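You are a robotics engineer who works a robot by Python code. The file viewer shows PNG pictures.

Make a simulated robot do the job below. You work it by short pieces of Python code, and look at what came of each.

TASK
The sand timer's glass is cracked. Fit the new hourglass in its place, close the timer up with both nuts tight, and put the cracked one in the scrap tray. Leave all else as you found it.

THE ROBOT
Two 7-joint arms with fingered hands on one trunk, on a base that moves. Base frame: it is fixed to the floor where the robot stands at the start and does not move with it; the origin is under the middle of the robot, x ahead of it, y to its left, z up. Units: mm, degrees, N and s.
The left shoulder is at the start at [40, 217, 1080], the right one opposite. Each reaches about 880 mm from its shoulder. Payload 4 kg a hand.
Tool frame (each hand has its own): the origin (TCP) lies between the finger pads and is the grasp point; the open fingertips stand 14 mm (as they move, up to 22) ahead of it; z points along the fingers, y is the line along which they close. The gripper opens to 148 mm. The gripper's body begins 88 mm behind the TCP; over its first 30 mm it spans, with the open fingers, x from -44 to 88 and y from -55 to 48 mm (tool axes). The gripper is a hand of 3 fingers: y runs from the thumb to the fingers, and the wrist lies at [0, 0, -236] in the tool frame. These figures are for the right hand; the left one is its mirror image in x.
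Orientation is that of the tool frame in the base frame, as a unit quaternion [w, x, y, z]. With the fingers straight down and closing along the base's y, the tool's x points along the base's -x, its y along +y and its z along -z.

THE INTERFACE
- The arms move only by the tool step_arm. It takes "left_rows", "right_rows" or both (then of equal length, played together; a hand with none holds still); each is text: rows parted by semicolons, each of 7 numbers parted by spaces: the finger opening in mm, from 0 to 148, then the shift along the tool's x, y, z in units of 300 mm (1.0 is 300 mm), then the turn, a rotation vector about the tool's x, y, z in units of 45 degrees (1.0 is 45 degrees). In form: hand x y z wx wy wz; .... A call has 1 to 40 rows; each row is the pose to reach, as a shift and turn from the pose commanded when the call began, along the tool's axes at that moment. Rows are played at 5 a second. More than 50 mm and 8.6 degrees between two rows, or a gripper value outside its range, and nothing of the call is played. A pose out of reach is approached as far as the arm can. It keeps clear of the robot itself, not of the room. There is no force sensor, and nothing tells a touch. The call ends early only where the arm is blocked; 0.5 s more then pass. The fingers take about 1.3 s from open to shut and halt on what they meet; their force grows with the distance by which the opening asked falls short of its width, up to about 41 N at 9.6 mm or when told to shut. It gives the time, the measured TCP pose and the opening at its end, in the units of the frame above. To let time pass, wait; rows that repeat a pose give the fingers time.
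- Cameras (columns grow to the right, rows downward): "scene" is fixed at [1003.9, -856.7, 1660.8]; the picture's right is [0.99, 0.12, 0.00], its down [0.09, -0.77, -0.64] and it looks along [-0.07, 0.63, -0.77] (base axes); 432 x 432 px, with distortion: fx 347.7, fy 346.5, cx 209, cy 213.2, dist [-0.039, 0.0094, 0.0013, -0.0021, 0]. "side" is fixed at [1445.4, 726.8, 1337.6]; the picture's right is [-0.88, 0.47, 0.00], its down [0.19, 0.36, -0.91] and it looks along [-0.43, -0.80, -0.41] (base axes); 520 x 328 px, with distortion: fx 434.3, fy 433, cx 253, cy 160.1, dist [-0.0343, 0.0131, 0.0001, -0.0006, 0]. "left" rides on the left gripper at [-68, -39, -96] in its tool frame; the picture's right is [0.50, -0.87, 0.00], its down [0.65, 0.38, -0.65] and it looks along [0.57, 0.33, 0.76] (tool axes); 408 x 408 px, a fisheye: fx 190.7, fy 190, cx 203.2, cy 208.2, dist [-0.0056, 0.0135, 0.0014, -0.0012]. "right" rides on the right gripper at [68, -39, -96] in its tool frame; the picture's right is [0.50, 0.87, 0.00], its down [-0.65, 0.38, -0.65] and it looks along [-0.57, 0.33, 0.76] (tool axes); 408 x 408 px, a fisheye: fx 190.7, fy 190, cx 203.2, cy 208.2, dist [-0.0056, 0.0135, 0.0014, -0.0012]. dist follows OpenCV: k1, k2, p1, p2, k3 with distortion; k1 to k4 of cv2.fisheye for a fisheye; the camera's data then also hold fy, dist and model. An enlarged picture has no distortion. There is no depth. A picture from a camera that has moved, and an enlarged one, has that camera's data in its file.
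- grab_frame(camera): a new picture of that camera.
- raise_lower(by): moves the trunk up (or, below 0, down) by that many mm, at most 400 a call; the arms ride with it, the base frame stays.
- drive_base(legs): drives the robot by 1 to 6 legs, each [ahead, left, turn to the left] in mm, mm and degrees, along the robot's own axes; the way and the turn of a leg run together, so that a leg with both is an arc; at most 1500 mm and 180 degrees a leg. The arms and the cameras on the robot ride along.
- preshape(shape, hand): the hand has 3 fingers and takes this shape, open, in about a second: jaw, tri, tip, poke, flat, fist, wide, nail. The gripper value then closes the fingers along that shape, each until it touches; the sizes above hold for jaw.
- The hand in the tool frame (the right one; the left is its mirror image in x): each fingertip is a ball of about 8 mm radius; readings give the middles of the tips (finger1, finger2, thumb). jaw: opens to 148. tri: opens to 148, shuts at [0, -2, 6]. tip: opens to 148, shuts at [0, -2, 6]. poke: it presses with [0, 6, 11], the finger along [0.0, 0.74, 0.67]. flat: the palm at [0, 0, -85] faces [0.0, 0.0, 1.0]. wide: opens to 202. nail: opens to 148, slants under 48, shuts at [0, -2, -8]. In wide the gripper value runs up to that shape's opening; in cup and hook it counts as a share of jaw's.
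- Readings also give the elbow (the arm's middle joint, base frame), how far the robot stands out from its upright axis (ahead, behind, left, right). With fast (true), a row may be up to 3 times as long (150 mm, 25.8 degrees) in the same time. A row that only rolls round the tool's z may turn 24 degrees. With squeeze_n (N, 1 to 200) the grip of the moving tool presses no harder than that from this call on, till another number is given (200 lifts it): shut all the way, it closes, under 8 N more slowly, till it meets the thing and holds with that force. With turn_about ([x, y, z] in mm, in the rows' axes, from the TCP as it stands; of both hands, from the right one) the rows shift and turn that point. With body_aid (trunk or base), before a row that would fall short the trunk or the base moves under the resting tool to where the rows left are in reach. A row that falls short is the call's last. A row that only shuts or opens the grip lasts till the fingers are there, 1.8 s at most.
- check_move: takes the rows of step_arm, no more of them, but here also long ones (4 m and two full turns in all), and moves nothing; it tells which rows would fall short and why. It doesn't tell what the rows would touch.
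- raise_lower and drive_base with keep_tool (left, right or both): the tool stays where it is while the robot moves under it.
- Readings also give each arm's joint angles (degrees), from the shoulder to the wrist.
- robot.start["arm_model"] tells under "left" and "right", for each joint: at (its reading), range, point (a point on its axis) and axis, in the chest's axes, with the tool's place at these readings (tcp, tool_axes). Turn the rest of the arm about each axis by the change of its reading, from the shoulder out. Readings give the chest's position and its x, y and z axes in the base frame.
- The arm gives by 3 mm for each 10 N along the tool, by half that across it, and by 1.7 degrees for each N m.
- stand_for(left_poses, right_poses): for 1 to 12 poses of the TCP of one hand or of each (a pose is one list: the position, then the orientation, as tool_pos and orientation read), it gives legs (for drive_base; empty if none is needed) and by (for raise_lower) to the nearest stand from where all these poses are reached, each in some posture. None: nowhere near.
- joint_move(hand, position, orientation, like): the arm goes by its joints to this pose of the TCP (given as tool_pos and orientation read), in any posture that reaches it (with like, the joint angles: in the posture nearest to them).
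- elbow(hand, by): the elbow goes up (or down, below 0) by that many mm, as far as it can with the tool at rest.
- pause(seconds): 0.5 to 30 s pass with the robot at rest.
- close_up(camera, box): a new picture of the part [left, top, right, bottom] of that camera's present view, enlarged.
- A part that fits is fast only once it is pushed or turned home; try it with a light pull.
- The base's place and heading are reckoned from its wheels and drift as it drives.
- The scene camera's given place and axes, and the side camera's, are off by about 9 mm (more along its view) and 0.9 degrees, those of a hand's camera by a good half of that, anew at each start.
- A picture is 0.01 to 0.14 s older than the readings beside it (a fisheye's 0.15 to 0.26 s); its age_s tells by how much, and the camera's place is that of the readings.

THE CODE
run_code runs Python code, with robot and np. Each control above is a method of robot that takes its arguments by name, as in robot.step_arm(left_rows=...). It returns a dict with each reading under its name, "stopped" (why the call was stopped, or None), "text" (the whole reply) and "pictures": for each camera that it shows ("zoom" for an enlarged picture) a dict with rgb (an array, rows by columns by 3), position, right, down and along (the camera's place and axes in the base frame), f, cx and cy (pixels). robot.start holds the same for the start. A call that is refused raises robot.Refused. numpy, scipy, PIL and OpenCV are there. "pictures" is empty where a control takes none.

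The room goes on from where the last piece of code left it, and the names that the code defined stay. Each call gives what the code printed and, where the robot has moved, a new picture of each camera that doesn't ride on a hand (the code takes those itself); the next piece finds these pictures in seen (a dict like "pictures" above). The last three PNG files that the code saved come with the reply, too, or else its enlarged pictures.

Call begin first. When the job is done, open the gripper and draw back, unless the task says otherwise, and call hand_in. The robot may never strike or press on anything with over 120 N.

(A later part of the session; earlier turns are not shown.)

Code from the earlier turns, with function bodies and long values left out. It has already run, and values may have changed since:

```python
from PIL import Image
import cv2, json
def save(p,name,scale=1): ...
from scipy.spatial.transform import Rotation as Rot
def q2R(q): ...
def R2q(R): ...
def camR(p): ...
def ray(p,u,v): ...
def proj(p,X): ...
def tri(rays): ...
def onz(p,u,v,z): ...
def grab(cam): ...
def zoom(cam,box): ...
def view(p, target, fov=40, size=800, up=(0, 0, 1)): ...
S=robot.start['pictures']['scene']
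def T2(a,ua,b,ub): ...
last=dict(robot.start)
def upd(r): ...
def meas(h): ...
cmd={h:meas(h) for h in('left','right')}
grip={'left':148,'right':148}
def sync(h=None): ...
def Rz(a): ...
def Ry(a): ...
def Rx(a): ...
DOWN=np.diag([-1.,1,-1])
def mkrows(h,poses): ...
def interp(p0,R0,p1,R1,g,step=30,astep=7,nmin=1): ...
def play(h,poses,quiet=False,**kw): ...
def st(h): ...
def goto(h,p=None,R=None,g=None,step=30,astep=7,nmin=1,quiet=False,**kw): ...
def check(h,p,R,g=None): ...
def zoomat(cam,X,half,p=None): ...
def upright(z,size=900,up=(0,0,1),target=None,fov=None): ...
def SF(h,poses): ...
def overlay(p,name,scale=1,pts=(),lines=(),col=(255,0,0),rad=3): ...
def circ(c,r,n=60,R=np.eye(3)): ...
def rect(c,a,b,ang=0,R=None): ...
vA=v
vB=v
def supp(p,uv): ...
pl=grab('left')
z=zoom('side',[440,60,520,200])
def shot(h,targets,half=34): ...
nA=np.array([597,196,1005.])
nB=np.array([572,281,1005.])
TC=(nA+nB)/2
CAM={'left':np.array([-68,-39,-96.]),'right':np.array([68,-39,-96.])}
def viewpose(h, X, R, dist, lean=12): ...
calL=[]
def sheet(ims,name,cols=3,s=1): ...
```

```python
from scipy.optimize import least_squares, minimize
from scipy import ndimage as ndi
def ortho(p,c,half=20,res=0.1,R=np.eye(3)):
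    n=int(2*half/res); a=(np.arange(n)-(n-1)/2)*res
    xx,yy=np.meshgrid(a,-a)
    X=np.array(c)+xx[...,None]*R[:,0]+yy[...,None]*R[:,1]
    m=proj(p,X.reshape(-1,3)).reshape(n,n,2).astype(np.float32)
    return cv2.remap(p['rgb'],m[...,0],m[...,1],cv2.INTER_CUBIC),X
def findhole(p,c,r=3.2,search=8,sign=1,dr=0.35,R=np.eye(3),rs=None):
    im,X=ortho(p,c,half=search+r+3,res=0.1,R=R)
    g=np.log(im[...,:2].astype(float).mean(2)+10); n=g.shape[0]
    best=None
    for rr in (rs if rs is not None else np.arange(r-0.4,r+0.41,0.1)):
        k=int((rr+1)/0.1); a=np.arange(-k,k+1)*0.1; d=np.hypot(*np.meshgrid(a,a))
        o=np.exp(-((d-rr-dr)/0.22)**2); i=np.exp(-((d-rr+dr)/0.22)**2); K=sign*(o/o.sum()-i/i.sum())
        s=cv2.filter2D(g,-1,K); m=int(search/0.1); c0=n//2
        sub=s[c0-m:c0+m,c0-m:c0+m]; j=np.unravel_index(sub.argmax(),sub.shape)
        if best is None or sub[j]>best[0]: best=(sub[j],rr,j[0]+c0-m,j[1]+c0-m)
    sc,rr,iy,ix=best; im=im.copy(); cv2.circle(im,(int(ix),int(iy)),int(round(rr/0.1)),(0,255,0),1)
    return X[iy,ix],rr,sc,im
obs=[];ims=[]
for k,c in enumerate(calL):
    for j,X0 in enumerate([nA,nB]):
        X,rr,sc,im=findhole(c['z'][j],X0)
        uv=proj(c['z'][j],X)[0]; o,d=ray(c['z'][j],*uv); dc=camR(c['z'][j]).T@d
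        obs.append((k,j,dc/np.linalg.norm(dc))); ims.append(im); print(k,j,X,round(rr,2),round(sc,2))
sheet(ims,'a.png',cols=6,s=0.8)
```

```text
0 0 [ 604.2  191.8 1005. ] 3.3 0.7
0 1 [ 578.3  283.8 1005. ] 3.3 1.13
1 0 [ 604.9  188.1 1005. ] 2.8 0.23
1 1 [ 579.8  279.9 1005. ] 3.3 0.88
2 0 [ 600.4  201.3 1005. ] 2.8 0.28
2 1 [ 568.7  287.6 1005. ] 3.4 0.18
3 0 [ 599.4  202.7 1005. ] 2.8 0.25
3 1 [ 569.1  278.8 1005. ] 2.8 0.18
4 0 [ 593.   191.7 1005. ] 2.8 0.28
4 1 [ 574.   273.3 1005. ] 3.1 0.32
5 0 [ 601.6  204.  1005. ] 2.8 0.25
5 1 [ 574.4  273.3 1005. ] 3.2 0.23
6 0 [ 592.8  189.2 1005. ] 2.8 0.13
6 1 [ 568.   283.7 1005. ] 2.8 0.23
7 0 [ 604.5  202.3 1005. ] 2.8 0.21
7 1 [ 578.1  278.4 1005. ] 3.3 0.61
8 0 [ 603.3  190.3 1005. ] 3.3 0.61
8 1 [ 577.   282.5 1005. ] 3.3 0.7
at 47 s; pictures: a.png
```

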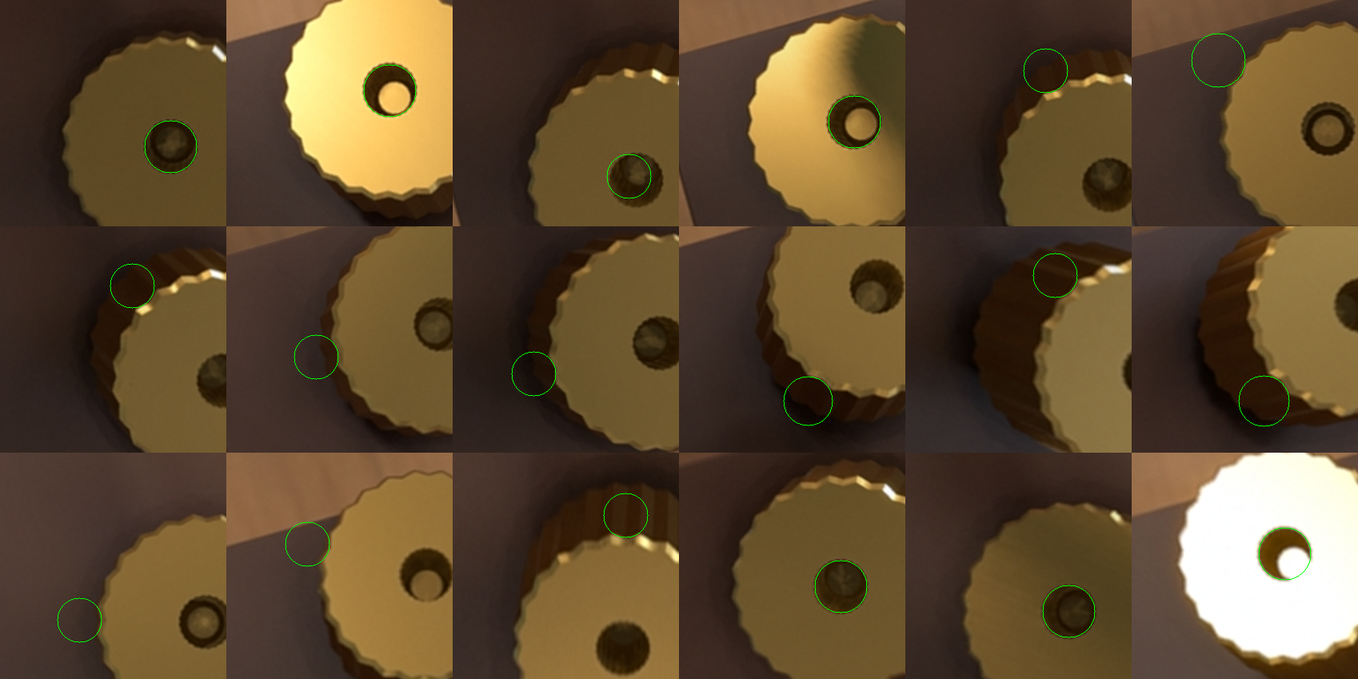

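```python
obs=[];ims=[]
for k,c in enumerate(calL):
    for j,X0 in enumerate([[607,191,1005],[581,281,1005]]):
        X,rr,sc,im=findhole(c['z'][j],X0,search=9,rs=[3.2,3.3,3.4])
        uv=proj(c['z'][j],X)[0]; o,d=ray(c['z'][j],*uv); dc=camR(c['z'][j]).T@d
        obs.append((k,j,dc/np.linalg.norm(dc))); ims.append(im)
sheet(ims,'a.png',cols=6,s=0.7)
def ortho3(M):
    U,_,V=np.linalg.svd(M); return U@V
RC0={'left':ortho3(np.mean([c['R'].T@camR(c['full']) for c in calL],0))}
print(RC0['left'])
def posefrom(c,mode):
    if mode=='cmd': return c['cmd']
    if mode=='meas': return c['P'],c['R']
    Rr=ortho3(camR(c['full']))@RC0[c['h']].T; Pc=c['full']['position']-Rr@CAM[c['h']]
    if mode=='cam': return Pc,Rr
    if mode=='avg': return (Pc+c['P'])/2, ortho3(Rr+c['R'])
def fitcal(cal,obs,mode,h,X0):
    def res(x):
        t=CAM[h]+x[:3]; Rc=RC0[h]@Rot.from_rotvec(np.radians(x[3:6])).as_matrix(); X=x[6:].reshape(-1,3); r=[]
        for k,j,dc in obs:
            P,R=posefrom(cal[k],mode); o=P+R@t; d=R@Rc@dc; v=X[j]-o; r+=list(v-d*(v@d))
        return np.array(r+list(x[:3]/10)+list(x[3:6]/1.0))
    s=least_squares(res,np.r_[np.zeros(6),np.ravel(X0)])
    r=s.fun[:-6].reshape(-1,3)
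    print(mode,'rms',np.sqrt((r**2).sum(1).mean()).round(3),s.x)
    return s,r
for mode in('cmd','meas','cam','avg'):
    s,r=fitcal(calL,obs,mode,'left',[nA,nB])
    if mode=='cmd': print(r, np.sqrt(np.diag(np.linalg.inv(s.jac.T@s.jac)))*0.5)
```

```text
[[ 0.5    0.655  0.566]
 [-0.866  0.378  0.328]
 [ 0.    -0.654  0.756]]
cmd rms 0.913 [  -3.612    3.659   -4.018    0.438    0.643    0.712  607.168  192.266 1009.535  581.725  283.766 1009.518]
[[-0.056  1.004 -0.201]
 [ 0.01   1.374  0.472]
 [-0.217  0.446 -0.195]
 [-0.351  0.124  0.12 ]
 [ 0.294  0.196 -0.042]
 [ 0.714 -0.038  0.003]
 [ 0.742 -1.388  0.889]
 [ 0.84  -1.017  0.076]
 [-0.58  -0.455 -0.194]
 [-0.649 -0.191 -0.254]
 [-0.534  0.484 -0.699]
 [-0.899  0.685 -0.558]
 [ 0.284  0.273  0.047]
 [-0.293  0.046  0.019]
 [ 0.3   -0.385  0.324]
 [ 0.815 -0.8    0.121]
 [-0.232 -0.176  0.072]
 [-0.188 -0.182  0.002]] [0.869 0.821 1.451 0.237 0.253 0.313 0.325 0.373 0.627 0.333 0.414 0.606]
meas rms 0.79 [  -3.106    0.07    -1.796    0.145   -0.099    0.093  606.487  191.282 1006.987  580.631  283.232 1006.987]
cam rms 0.577 [  -2.952   -1.124   -5.502    0.354   -0.725    0.533  606.86   190.225 1007.283  581.751  284.058 1007.219]
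avg rms 0.569 [  -3.038   -0.506   -3.652    0.252   -0.409    0.319  606.674  190.752 1007.135  581.191  283.647 1007.102]
at 47 s; pictures: a.png
```

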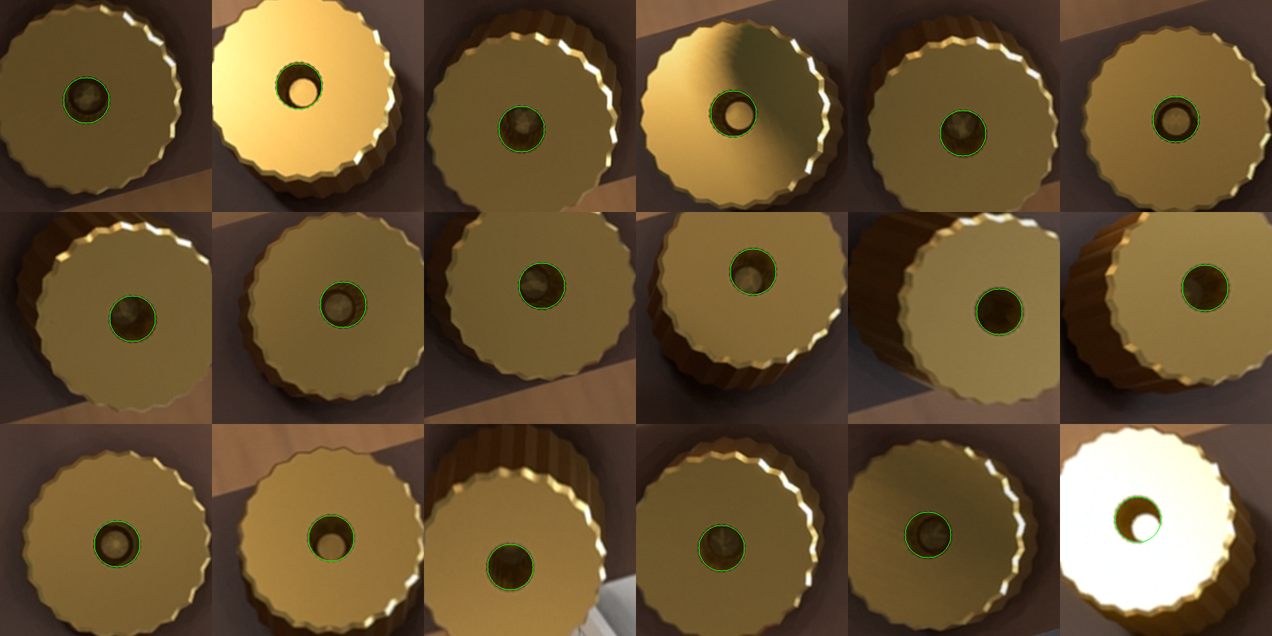

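```python
s,r=fitcal(calL,obs,'avg','left',[nA,nB]); CALX={'left':s.x[:6].copy(),'right':np.zeros(6)}
RC0['right']=ortho3(np.array([[0.5,0.866,0],[-0.655,0.378,-0.654],[-0.566,0.328,0.756]]).T)
def fix(p,h,c=None,mode='avg'):
    # picture with the calibrated camera pose
    if c is None:
        P,R=meas(h); c=dict(h=h,full=p,P=P,R=R,cmd=cmd[h])
    P,R=posefrom(c,mode); x=CALX[h]
    Rc=R@RC0[h]@Rot.from_rotvec(np.radians(x[3:6])).as_matrix(); q=dict(p)
    q.update(position=P+R@(CAM[h]+x[:3]),right=Rc[:,0],down=Rc[:,1],along=Rc[:,2]); return q
def mapview(p,z,x0,x1,y0,y1,res,name=None,grid=200):
    xs=np.arange(x1,x0,-res); ys=np.arange(y1,y0,-res); yy,xx=np.meshgrid(ys,xs)
    X=np.stack([xx,yy,0*xx+z],-1); m=proj(p,X.reshape(-1,3)).reshape(*xx.shape,2).astype(np.float32)
    im=cv2.remap(p['rgb'],m[...,0],m[...,1],cv2.INTER_CUBIC)
    for x in np.arange(np.ceil(x0/grid)*grid,x1,grid):
        i=int((x1-x)/res); cv2.line(im,(0,i),(im.shape[1],i),(255,255,255),1); cv2.putText(im,'x%d'%x,(2,i-2),0,0.45,(0,255,0),1)
    for y in np.arange(np.ceil(y0/grid)*grid,y1,grid):
        i=int((y1-y)/res); cv2.line(im,(i,0),(i,im.shape[0]),(255,255,255),1); cv2.putText(im,'y%d'%y,(i+2,12),0,0.45,(0,255,0),1)
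    if name: Image.fromarray(im).save(name)
    return im
mapview(fix(calL[1]['full'],'left',calL[1]),0,-1800,900,-1600,1200,3,'a.png',300)
mapview(fix(calL[8]['full'],'left',calL[8]),793,250,950,-150,650,0.8,'b.png',100)
pr=grab('right'); mapview(pr,0,-1200,1500,-1800,1000,3,'c.png',300)
```

```text
avg rms 0.569 [  -3.038   -0.506   -3.652    0.252   -0.409    0.319  606.674  190.752 1007.135  581.191  283.647 1007.102]
at 47 s; pictures: a.png, b.png, c.png
```

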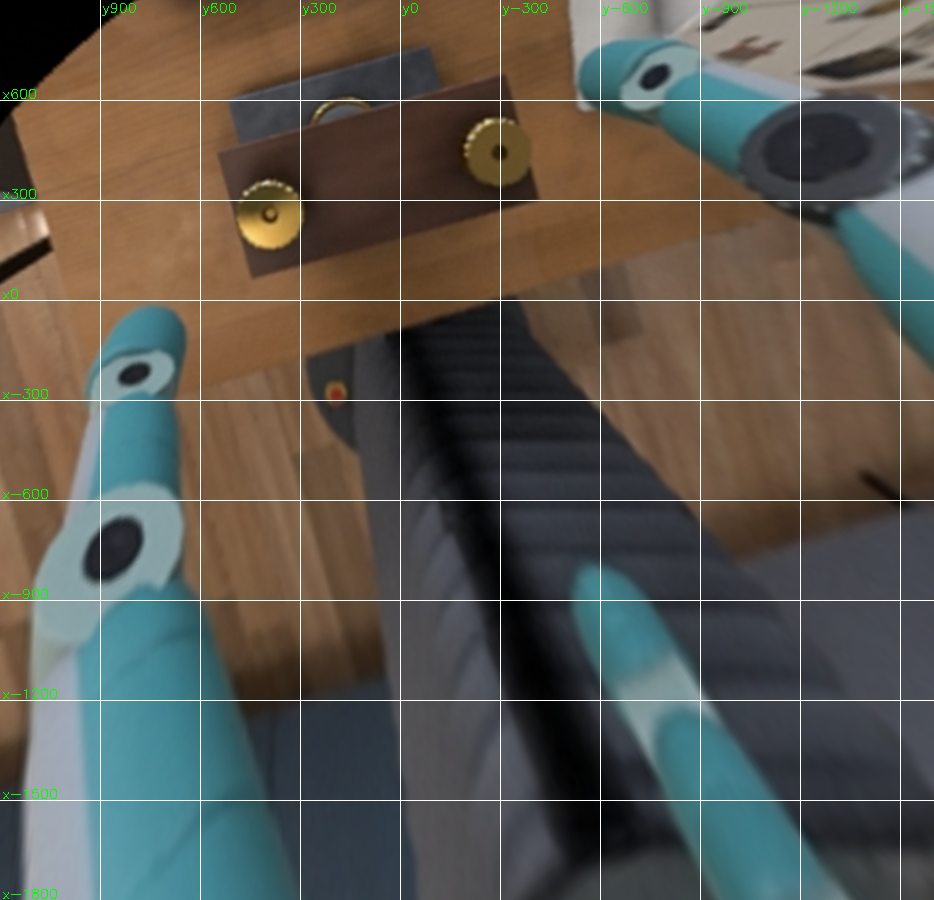

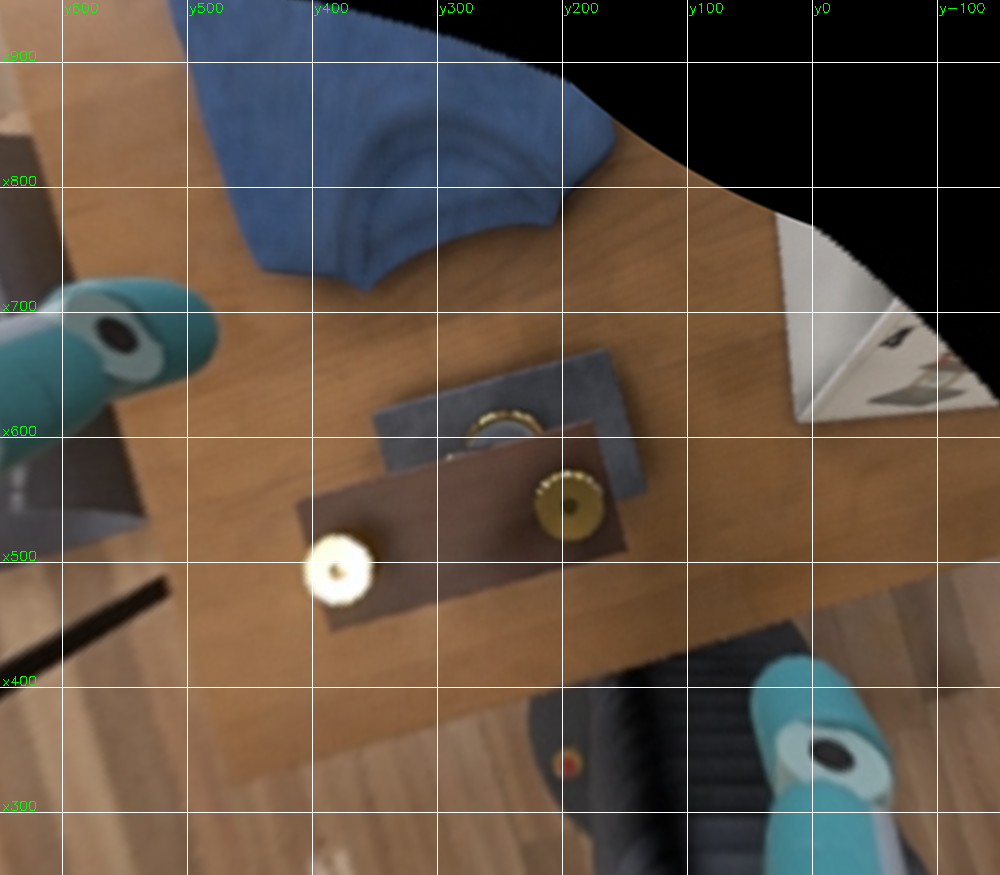

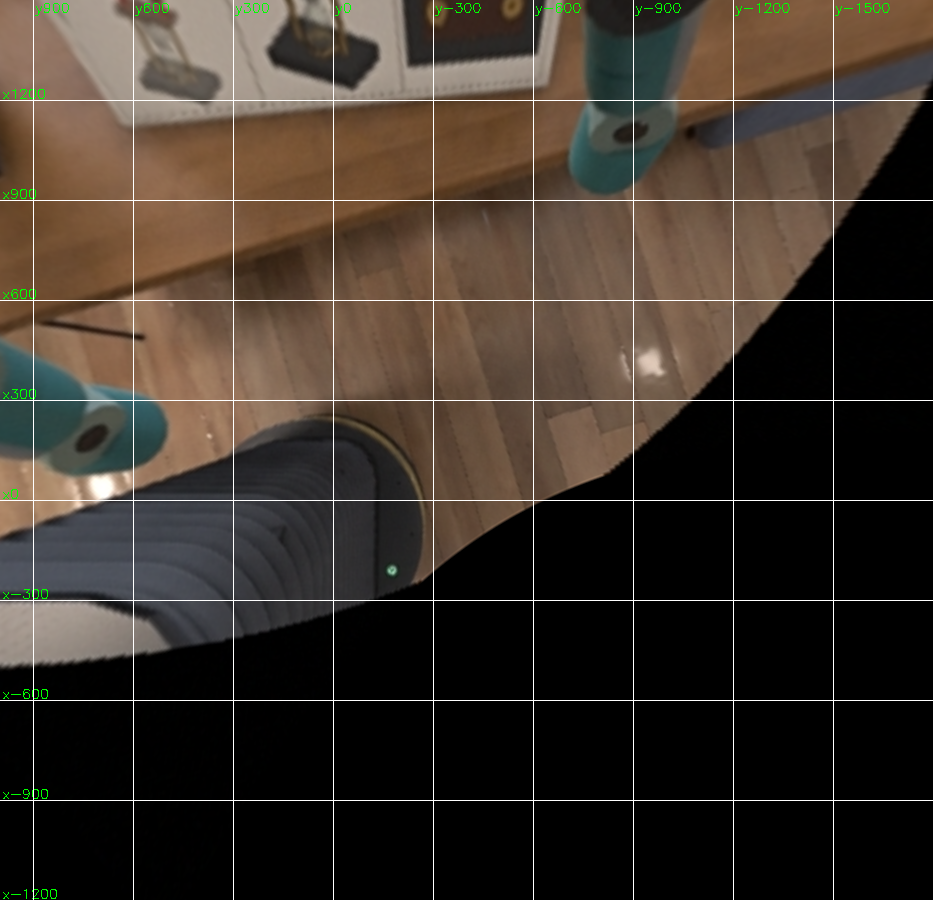

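```python
VL=[fix(c['full'],'left',c) for c in calL]
nA=s.x[6:9].copy(); nB=s.x[9:12].copy(); TC=(nA+nB)/2
tdir=(nB-nA); tdir[2]=0; tdir/=np.linalg.norm(tdir); TH=np.degrees(np.arctan2(tdir[1],tdir[0]))-90; print('timer heading',TH)
def ncc_z(c,half,zs,views,res=1.0):
    out=[]
    for z in zs:
        ims=[ortho(v,[c[0],c[1],z],half,res)[0].astype(float).mean(2) for v in views]
        ims=[i-cv2.GaussianBlur(i,(0,0),6) for i in ims]; ims=[i/np.linalg.norm(i) for i in ims]
        m=np.sum(ims,0); out.append((np.sum(m*m)-len(ims))/(len(ims)*(len(ims)-1)))
    out=np.array(out); return zs[out.argmax()],out.max()
print('sign corner',ncc_z([612,10],25,np.arange(770,820,1.),[VL[i] for i in (1,2,5,6,8)]))
print('table corner',ncc_z([330,465],30,np.arange(770,820,1.),[VL[i] for i in (0,1,6,8)]))
sheet([ortho(v,[594,237,820],130,0.6)[0] for v in VL],'a.png')
sheet([ortho(v,[594,237,995],80,0.4)[0] for v in VL],'b.png')
```

```text
timer heading 15.340136940038889
sign corner (np.float64(802.0), np.float64(0.6019428397663636))
table corner (np.float64(770.0), np.float64(0.34513343023270887))
at 47 s; pictures: a.png, b.png
```

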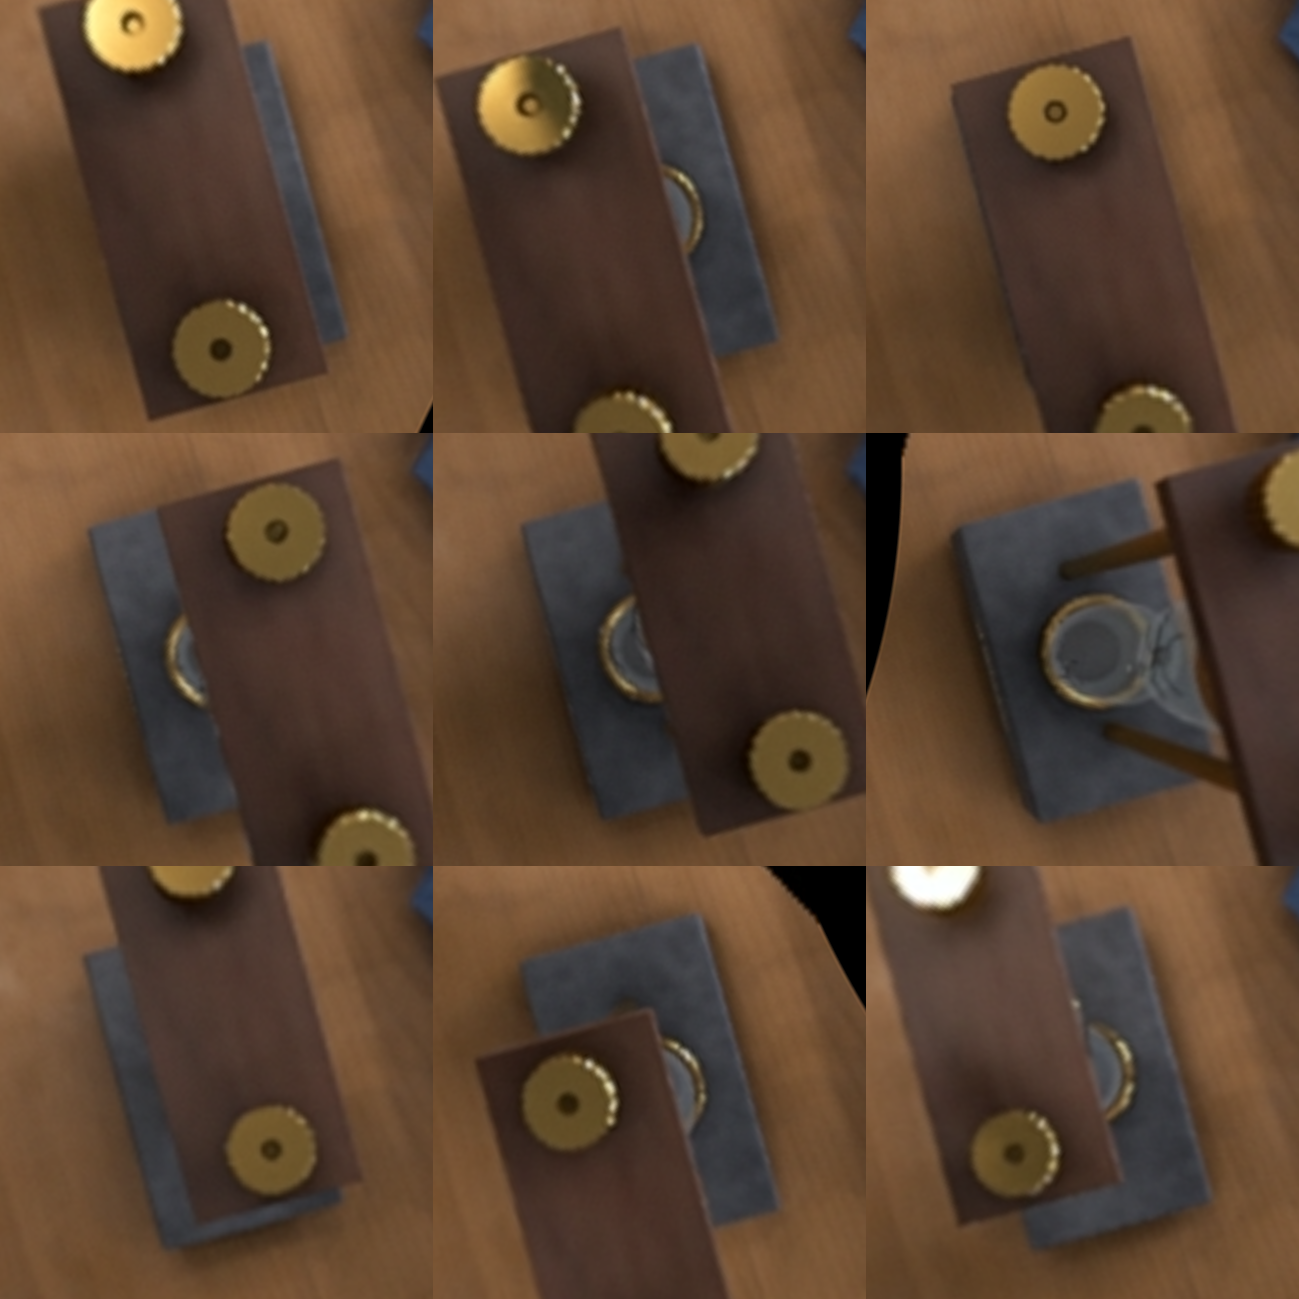

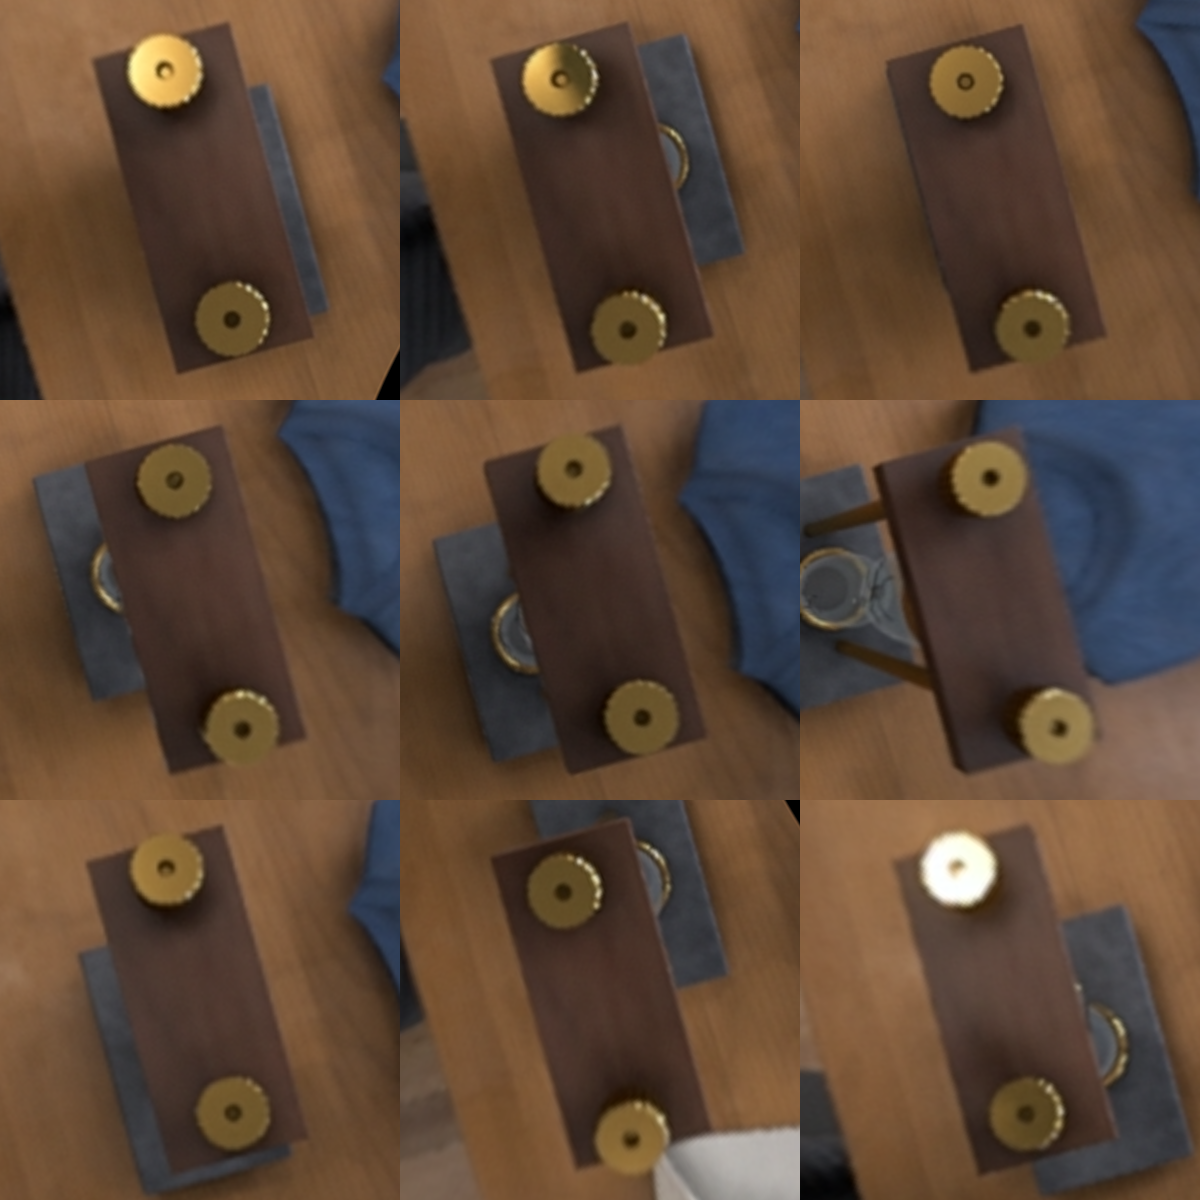

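```python
N=np.array([np.cos(np.radians(16.1)),np.sin(np.radians(16.1)),0]); T=np.array([-N[1],N[0],0])
def nt(n,t,z): return n*N+t*T+[0,0,z]
goto('left',[470,280,1130],Rz(60)@DOWN)
def drive(legs,**kw):
    r=upd(robot.drive_base(legs=legs,**kw)); sync(); b=last['robot x, y, heading']; print('base',b,'n,t',N[:2]@b[:2],T[:2]@b[:2],'out',last['stands out']); return r
def lift(by,**kw):
    r=upd(robot.raise_lower(by=by,**kw)); sync(); print('chest',last['chest position']); return r
lift(80)
drive([[0,0,-74]])
drive([[90,180,0]])
st('left'); st('right')
```

```text
left t 50.2 pos [ 467.2  278.9 1128.8] err [-2.8 -1.1 -1.2] aerr [ 0.157 -0.042 -0.411] grip 147.7 J [137.8, 41.4, -113.0, 86.5, -102.7, 128.8, -35.0]
chest [5.0, -1.0, 1158.1]
base [-1.1, -0.8, -69.2] n,t -1.2787087922152558 -0.4635772046934597 out [564.0, 276.0, 516.0, 531.0]
base [202.0, -20.3, -68.9] n,t 188.44790167779573 -75.52137679647947 out [563.0, 276.0, 515.0, 532.0]
left t 57.9 pos [ 630.4 -354.1 1207.9] err [0. 0. 0.] aerr [0. 0. 0.] grip 147.7 J [137.4, 41.6, -112.1, 86.4, -103.6, 129.6, -35.3]
right t 57.9 pos [ 120.5 -501.6 1178.5] err [0. 0. 0.] aerr [0. 0. 0.] grip 148.0 J [132.2, 46.0, -101.6, 102.0, -103.8, 129.0, 100.3]
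at 58 s; pictures: scene, side
```

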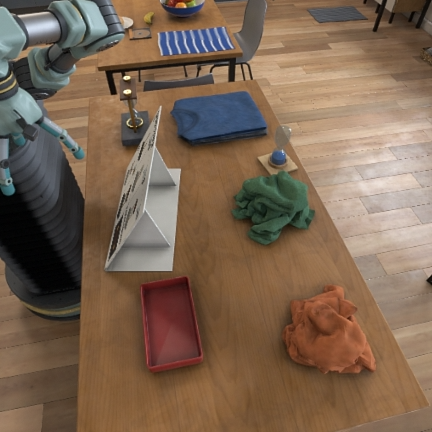

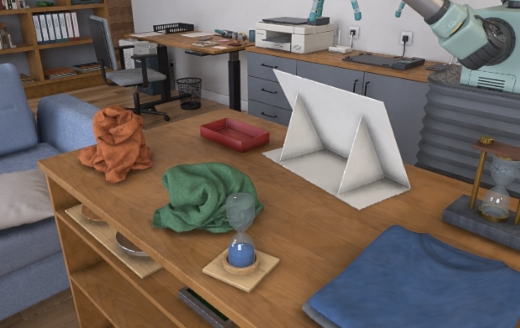

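```python
drive([[0,0,-5]])
R=Rz(-44)@DOWN
goto('left',nt(440,-540,1150),R)
goto('left',nt(440,-540,1000),R)
upd(robot.pause(seconds=0.5))
p=fix(grab('left'),'left')
b=last['robot x, y, heading']
v=view(p,nt(440,-200,800),fov=90,size=1000)
overlay(v,'a.png',1,lines=[np.array([nt(446,t,800) for t in np.linspace(-500,350,20)]),rect([b[0],b[1],800],218,142,b[2])]); save(p,'b.png',2)
```

```text
base [204.3, -18.8, -73.9] n,t 191.07366571231177 -74.71803176783857 out [564.0, 276.0, 517.0, 530.0]
left t 60.5 pos [ 571.7 -398.  1150.1] err [-0.793 -1.198  0.1  ] aerr [0.149 0.063 0.057] grip 147.7 J [130.4, 42.6, -108.5, 95.8, -101.0, 119.8, -50.5]
left t 62.2 pos [ 569.7 -397.6  999.2] err [-2.793 -0.798 -0.8  ] aerr [0.149 0.063 0.057] grip 147.7 J [112.8, 47.7, -107.5, 108.8, -107.6, 102.4, -33.9]
at 63 s; pictures: scene, side, a.png, b.png
```

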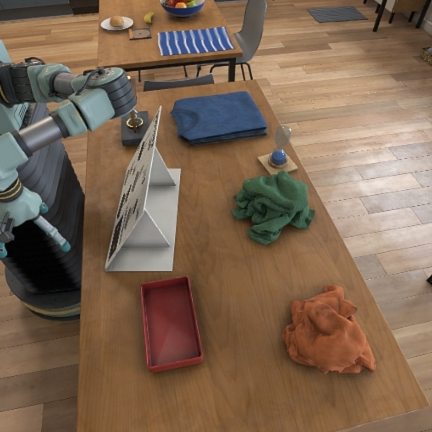

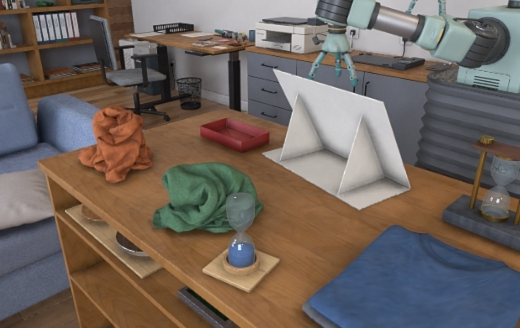

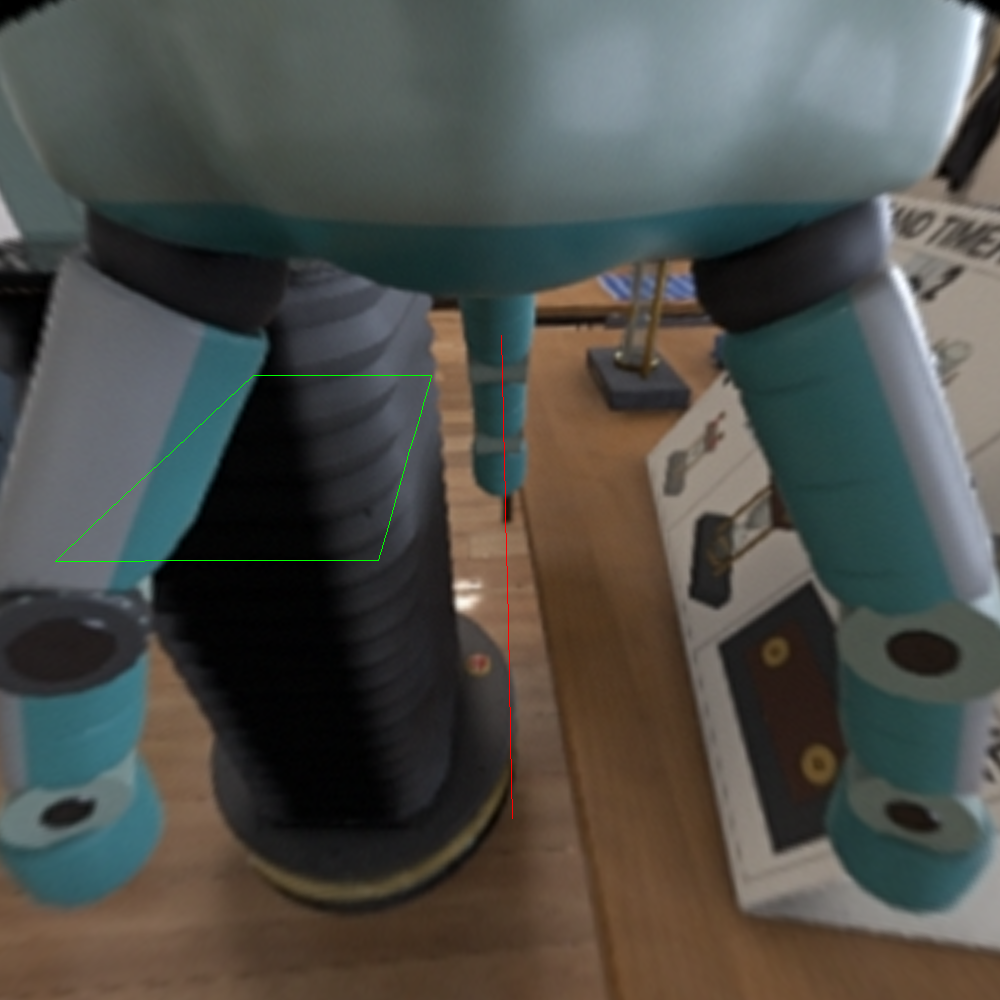

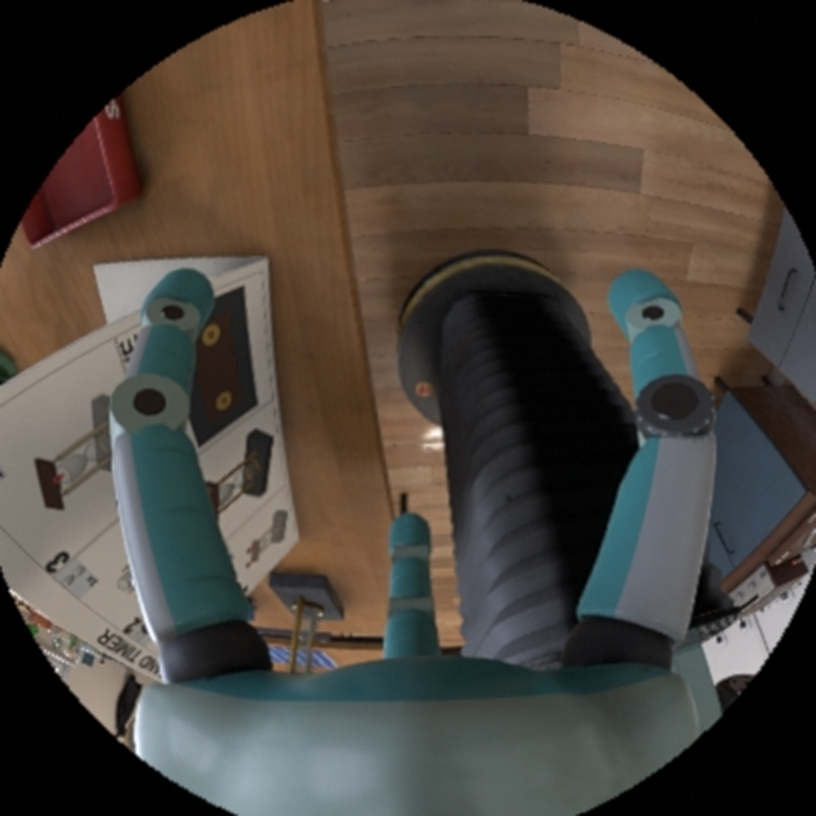

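```python
E=[onz(v,*uv,800) for uv in [(528,490),(560,690),(610,990)]]; print(E,[ (N@e,T@e) for e in E])
d=E[0]-E[2]; print('edge angle',np.degrees(np.arctan2(d[1],d[0]))-90)
for uv in [(430,300),(437,380),(445,500),(455,680)]:
    o,dd=ray(v,*uv); n=np.array([dd[1],-dd[0]]); n/=np.linalg.norm(n); print(np.degrees(np.arctan2(n[1],n[0]))-b[2], n@(o[:2]-b[:2]))
print('timer base corners',onz(v,612,408,800),onz(v,688,408,800),'sign',onz(v,646,456,802),onz(v,738,912,802))
print(last['left_elbow'])
```

```text
[array([502.523, -45.038, 800.   ]), array([ 578.003, -272.112,  800.   ]), array([ 624.983, -410.705,  800.   ])] [(np.float64(470.3245147235009), np.float64(-182.6282594087299)), (np.float64(479.87278281954696), np.float64(-421.72810016233336)), (np.float64(486.5761680767461), np.float64(-567.914259687407))]
edge angle 18.515347289362964
97.36820466768727 175.27312665512628
97.26580681535407 176.29940111497888
97.41382271174233 174.8157429301472
98.13121772306977 167.60848263372998
timer base corners [568.498 185.373 800.   ] [670.407 214.412 800.   ] sign [619.725  58.955 802.   ] [ 680.394 -367.419  802.   ]
[735.8, -166.9, 1253.3]
at 63 s; pictures: none, as the robot has not moved
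```

```python
goto('left',nt(440,-540,1150),R)
drive([[-15,75,2.4]])
upd(robot.pause(seconds=0.5))
p=fix(grab('left'),'left'); b=last['robot x, y, heading']
v=view(p,nt(460,-200,800),fov=90,size=1000)
overlay(v,'a.png',1,lines=[np.linspace(E[2],E[0]+(E[0]-E[2]),20),rect([b[0],b[1],800],218,154,b[2])]); print(last['left_elbow'])
```

```text
left t 64.3 pos [ 569.2 -398.3 1149.2] err [-3.293 -1.498 -0.8  ] aerr [0.086 0.213 0.057] grip 147.7 J [129.8, 42.6, -107.6, 95.9, -101.6, 120.2, -50.4]
base [269.2, 17.5, -71.4] n,t 263.49475473201596 -57.839469471242204 out [575.0, 276.0, 517.0, 533.0]
[774.9, -96.4, 1337.4]
at 67 s; pictures: scene, side, a.png
```

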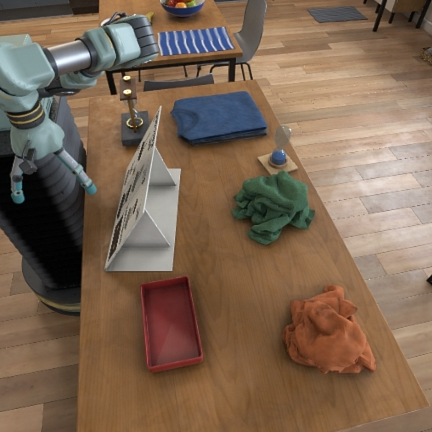

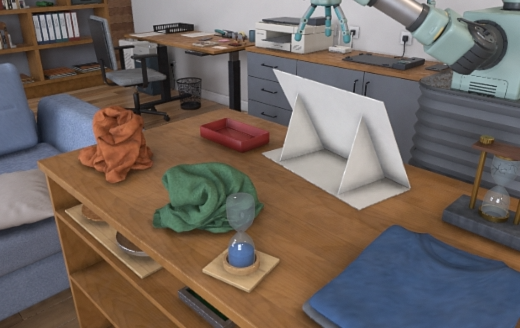

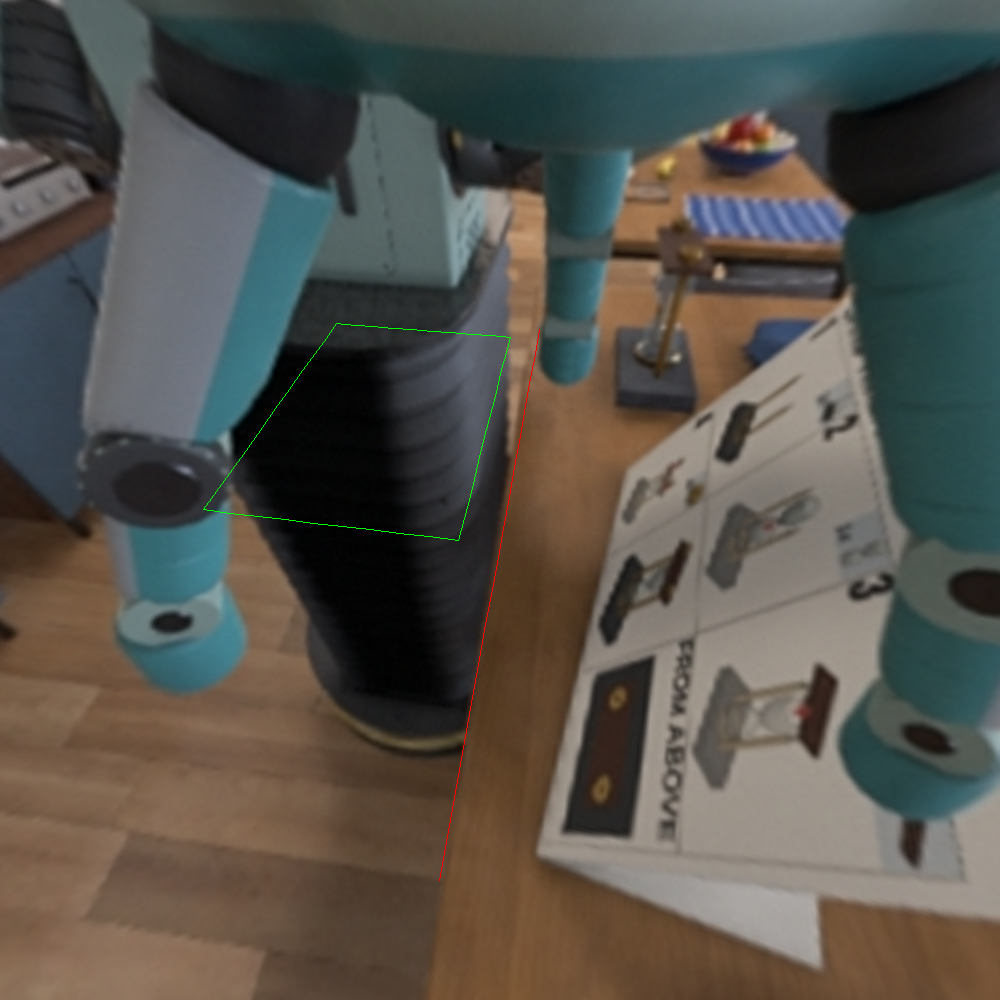

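```python
def tiltR(az,tilt,yaw): return Rz(az)@Ry(-tilt)@Rz(yaw-az)@DOWN
def checkp(h,wps):
    p0,R0=cmd[h]; P=[]
    for p,R in wps:
        P+=interp(p0,R0,np.array(p,float),R,grip[h],70,14); p0,R0=np.array(p,float),R
    r=robot.check_move(**{h+'_rows':mkrows(h,P[:40])}); print(len(P),r['text'].split('\n')[0][:400]); return r
for tilt in (5,10,15):
    R=tiltR(11,tilt,90)
    r=checkp('left',[([800,-100,1180],Rz(30)@DOWN),([1000,160,1130],tiltR(11,15,90)),([1150,183,1000],R),([1150,183,935],R)])
print(r['text'])
```

```text
15 left hand would fall short: row 6, 7, 8, 9, 10, 11, 12, 13, 14, 15 (row 6: joint 1, 6 at its end (1 is at the shoulder); short by 22.0 mm and 5.0 degrees; no clear posture reaches the last pose from here; it does with the base 71.0 mm ahead and 71.0 to the left; it does with the tool turned by [0.0, -15.0, 0.0] degrees about the base axes; with body_aid the robot looks for a place from which the r
15 left hand would fall short: row 6, 7, 8, 9, 10, 11, 12, 13, 14, 15 (row 6: joint 1, 6 at its end (1 is at the shoulder); short by 22.0 mm and 5.0 degrees; another posture of the arm reaches the last pose; with body_aid the robot looks for a place from which the rows are in reach)
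15 left hand would fall short: row 6, 7, 8, 9, 10, 11, 12, 13, 14, 15 (row 6: joint 1, 6 at its end (1 is at the shoulder); short by 22.0 mm and 5.0 degrees; another posture of the arm reaches the last pose; with body_aid the robot looks for a place from which the rows are in reach)
left hand would fall short: row 6, 7, 8, 9, 10, 11, 12, 13, 14, 15 (row 6: joint 1, 6 at its end (1 is at the shoulder); short by 22.0 mm and 5.0 degrees; another posture of the arm reaches the last pose; with body_aid the robot looks for a place from which the rows are in reach)
left fingertips at the last pose, as now bent (base frame): [[1112.0, 255.0, 922.0], [1113.0, 113.0, 915.0], [1232.0, 184.0, 950.0]]
at 67 s; pictures: scene, side
```

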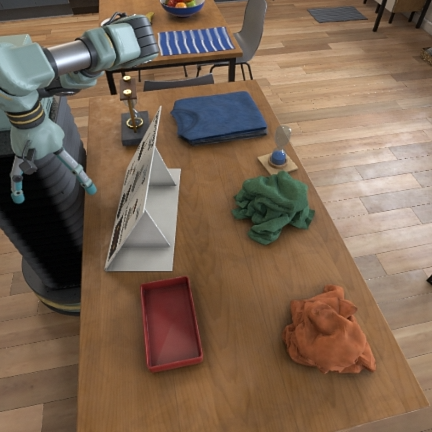

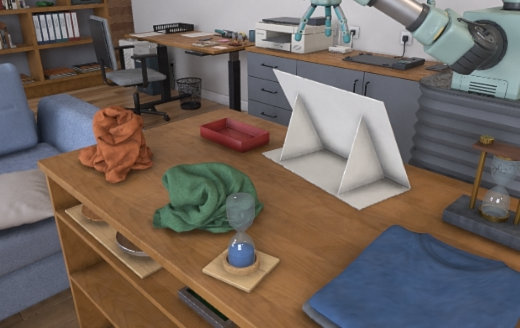

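```python
AM=robot.start['arm_model']
def fk(h,q,chest=None,full=False):
    m=AM[h]; R=np.eye(3); t=np.zeros(3); pts=[]
    for i in range(7):
        a=np.array(m['axis'][i],float); a/=np.linalg.norm(a); p=np.array(m['point'][i],float)
        pts.append(R@p+t)
        Ri=Rot.from_rotvec(a*np.radians(q[i]-m['at'][i])).as_matrix()
        t=R@(p-Ri@p)+t; R=R@Ri
    P=R@np.array(m['tcp'])+t; Rt=R@np.array(m['tool_axes']).T
    C,Rc=chest if chest else (np.array(last['chest position']),np.array(last['chest axes']).T)
    if full: return C+Rc@P,Rc@Rt,np.array(pts)@Rc.T+C
    return C+Rc@P,Rc@Rt
for h in('left','right'):
    P,R_,pts=fk(h,last[h+'_joint angles'],full=True); print(P,meas(h)[0],Rot.from_matrix(R_@meas(h)[1].T).as_rotvec(degrees=True),pts[3],last[h+'_elbow'])
def ik(h,P,R,q0,chest=None,marg=3):
    rg=np.array(AM[h]['range']); lo,hi=rg[:,0]+marg,rg[:,1]-marg
    def f(q):
        p,r=fk(h,q,chest); return np.r_[p-P,200*Rot.from_matrix(r@R.T).as_rotvec(),0.002*(q-q0)]
    s=least_squares(f,np.clip(q0,lo+.1,hi-.1),bounds=(lo,hi)); return s.x,np.linalg.norm(s.fun[:6])
def iks(h,P,R,n=25,chest=None):
    rg=np.array(AM[h]['range']); rng=np.random.default_rng(0); out=[]
    for _ in range(n):
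        q,e=ik(h,np.array(P,float),R,rng.uniform(rg[:,0],rg[:,1]),chest)
        if e<1: out.append(q)
    return out
for q in sorted(iks('left',[1150,183,940],tiltR(11,13,90),30),key=lambda q:q[0]): print(q.round(0),fk('left',q,full=True)[2][3].round(0))
```

```text
[ 651.465 -340.988 1154.174] [ 652.8 -346.4 1149.5] [-0.166 -0.172  0.171] [ 774.953  -94.741 1338.56 ] [774.9, -96.4, 1337.4]
[ 165.603 -456.04  1182.319] [ 167.1 -460.8 1178.3] [-0.147 -0.155  0.092] [ -86.338 -363.282 1340.534] [-86.5, -365.3, 1340.1]
[ -63.   79.   82.   42. -145.  105.  -22.] [ 822.  198. 1138.]
[ -50.   78.   78.   42. -155.  109.  -25.] [ 823.  194. 1126.]
[ -43.   78.   75.   42. -161.  111.  -28.] [ 824.  190. 1119.]
[ -30.   77.   72.   42.   85. -116. -136.] [ 826.  181. 1108.]
[ -15.   76.   69.   42.   76. -120. -137.] [ 828.  168. 1096.]
[  7. 107. -67.  42. -53.  67. -17.] [ 828.  160. 1240.]
[ 38. 104. -70.  42. -85.  77. -12.] [ 822.  189. 1213.]
[  52.   67.   74.   42.    5. -120. -165.] [ 849.   70. 1098.]
[  58.   67.   76.   42.   -4. -117. -169.] [ 850.   61. 1105.]
[  60.  102.  -77.   42. -104.   85.  -12.] [ 821.  199. 1191.]
[ 62.  66.  77.  42.  94. 115. -68.] [ 851.   56. 1111.]
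[ 84.  65.  85.  42.  73. 100. -66.] [ 854.   37. 1151.]
[ 90.  65.  87.  42.  69.  96. -65.] [ 854.   36. 1161.]
[ 97.  65.  90.  42.  62.  91. -63.] [ 854.   37. 1177.]
[106.  65.  94.  42. -78. -84. 169.] [ 853.   41. 1194.]
[106.  65.  94.  42. -78. -84. 169.] [ 853.   41. 1194.]
[106.  65.  94.  42. -78. -84. 169.] [ 853.   41. 1194.]
[106.  65.  94.  42. -78. -84. 169.] [ 853.   41. 1194.]
[125.  66. 101.  42.  31.  72. -51.] [ 848.   61. 1227.]
[130.  66. 103.  42.  25.  70. -48.] [ 847.   68. 1233.]
at 67 s; pictures: none, as the robot has not moved
```

```python
goto('left',[660,-330,1220])
P1=np.array([1090,172,1150.]); R1=tiltR(11,22,90)
q1,e=ik('left',P1,R1,np.array([50,103,-73,50,-95,90,-12.])); print(q1,e)
q0=np.array(last['left_joint angles'])
for a in np.linspace(0,1,8):
    P,R_,pts=fk('left',q0+(q1-q0)*a,full=True); print(P.round(),pts[3].round(),pts[5].round(),R_[:,2].round(2))
```

```text
left t 68.0 pos [ 661.1 -330.3 1220.8] err [ 1.1 -0.3  0.8] aerr [-0.107  0.041  0.   ] grip 147.7 J [139.1, 40.1, -111.5, 87.7, -101.2, 130.1, -62.4]
[  37.839  127.197  -50.756   69.14  -101.487   91.628   -1.064] 6.714602733207569e-05
[ 659. -326. 1226.] [ 755.  -76. 1379.] [ 659. -325. 1461.] [-0. -0. -1.]
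[ 717. -334. 1156.] [ 811.  -60. 1295.] [ 773. -322. 1384.] [-0.24 -0.05 -0.97]
[ 788. -311. 1082.] [ 844.  -13. 1222.] [ 877. -280. 1298.] [-0.38 -0.13 -0.92]
[ 865. -251. 1014.] [ 854.   57. 1174.] [ 959. -197. 1223.] [-0.4  -0.23 -0.89]
[ 942. -154.  970.] [ 844.  135. 1163.] [1014.  -86. 1184.] [-0.31 -0.29 -0.91]
[1009.  -31.  970.] [ 819.  203. 1191.] [1038.   30. 1196.] [-0.12 -0.26 -0.96]
[1060.   90. 1031.] [ 783.  245. 1252.] [1033.  120. 1263.] [ 0.12 -0.13 -0.99]
[1090.  172. 1150.] [ 743.  249. 1332.] [1003.  155. 1368.] [ 0.37  0.07 -0.93]
at 68 s; pictures: scene, side
```

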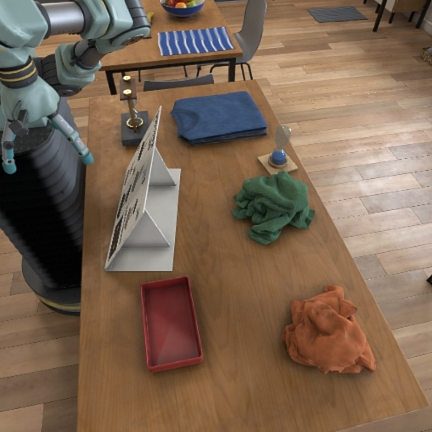

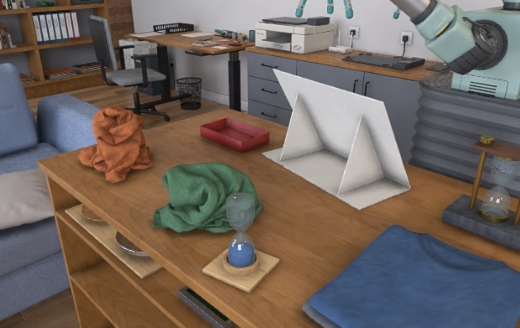

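```python
P0,R0=cmd['left']; plan=[]; qp=q0.copy()
way=[np.array(x,float) for x in [P0,[800,-240,1210],[910,-130,1200],[990,-30,1195],[1050,70,1185],[1090,172,1165]]]
for i in range(1,6):
    a=i/5; Ri=R0@Rot.from_rotvec(a*Rot.from_matrix(R0.T@R1).as_rotvec()).as_matrix()
    qi,e=ik('left',way[i],Ri,qp+(q1-qp)/(6-i))
    mids=[fk('left',qp+(qi-qp)*b,full=True) for b in np.linspace(0,1,6)]
    print(qi.round(),round(e,2),'min tcp z',min(m[0][2] for m in mids).round(),'min elbow z',min(m[2][3][2] for m in mids).round())
    plan.append((way[i],Ri,qi)); qp=qi
```

```text
[ 147.   60. -118.   92. -121.  140.  -59.] 0.0 min tcp z 1210.0 min elbow z 1328.0
[ 167.   75. -131.   91. -153.  161.  -69.] 0.79 min tcp z 1200.0 min elbow z 1271.0
[  29.  114.   -8.   85. -127.  129.  -40.] 0.0 min tcp z 1074.0 min elbow z 1175.0
[  37.  123.  -31.   77. -114.  110.  -21.] 0.0 min tcp z 1185.0 min elbow z 1302.0
[  36.  128.  -49.   67. -101.   93.   -3.] 0.0 min tcp z 1165.0 min elbow z 1324.0
at 68 s; pictures: none, as the robot has not moved
```

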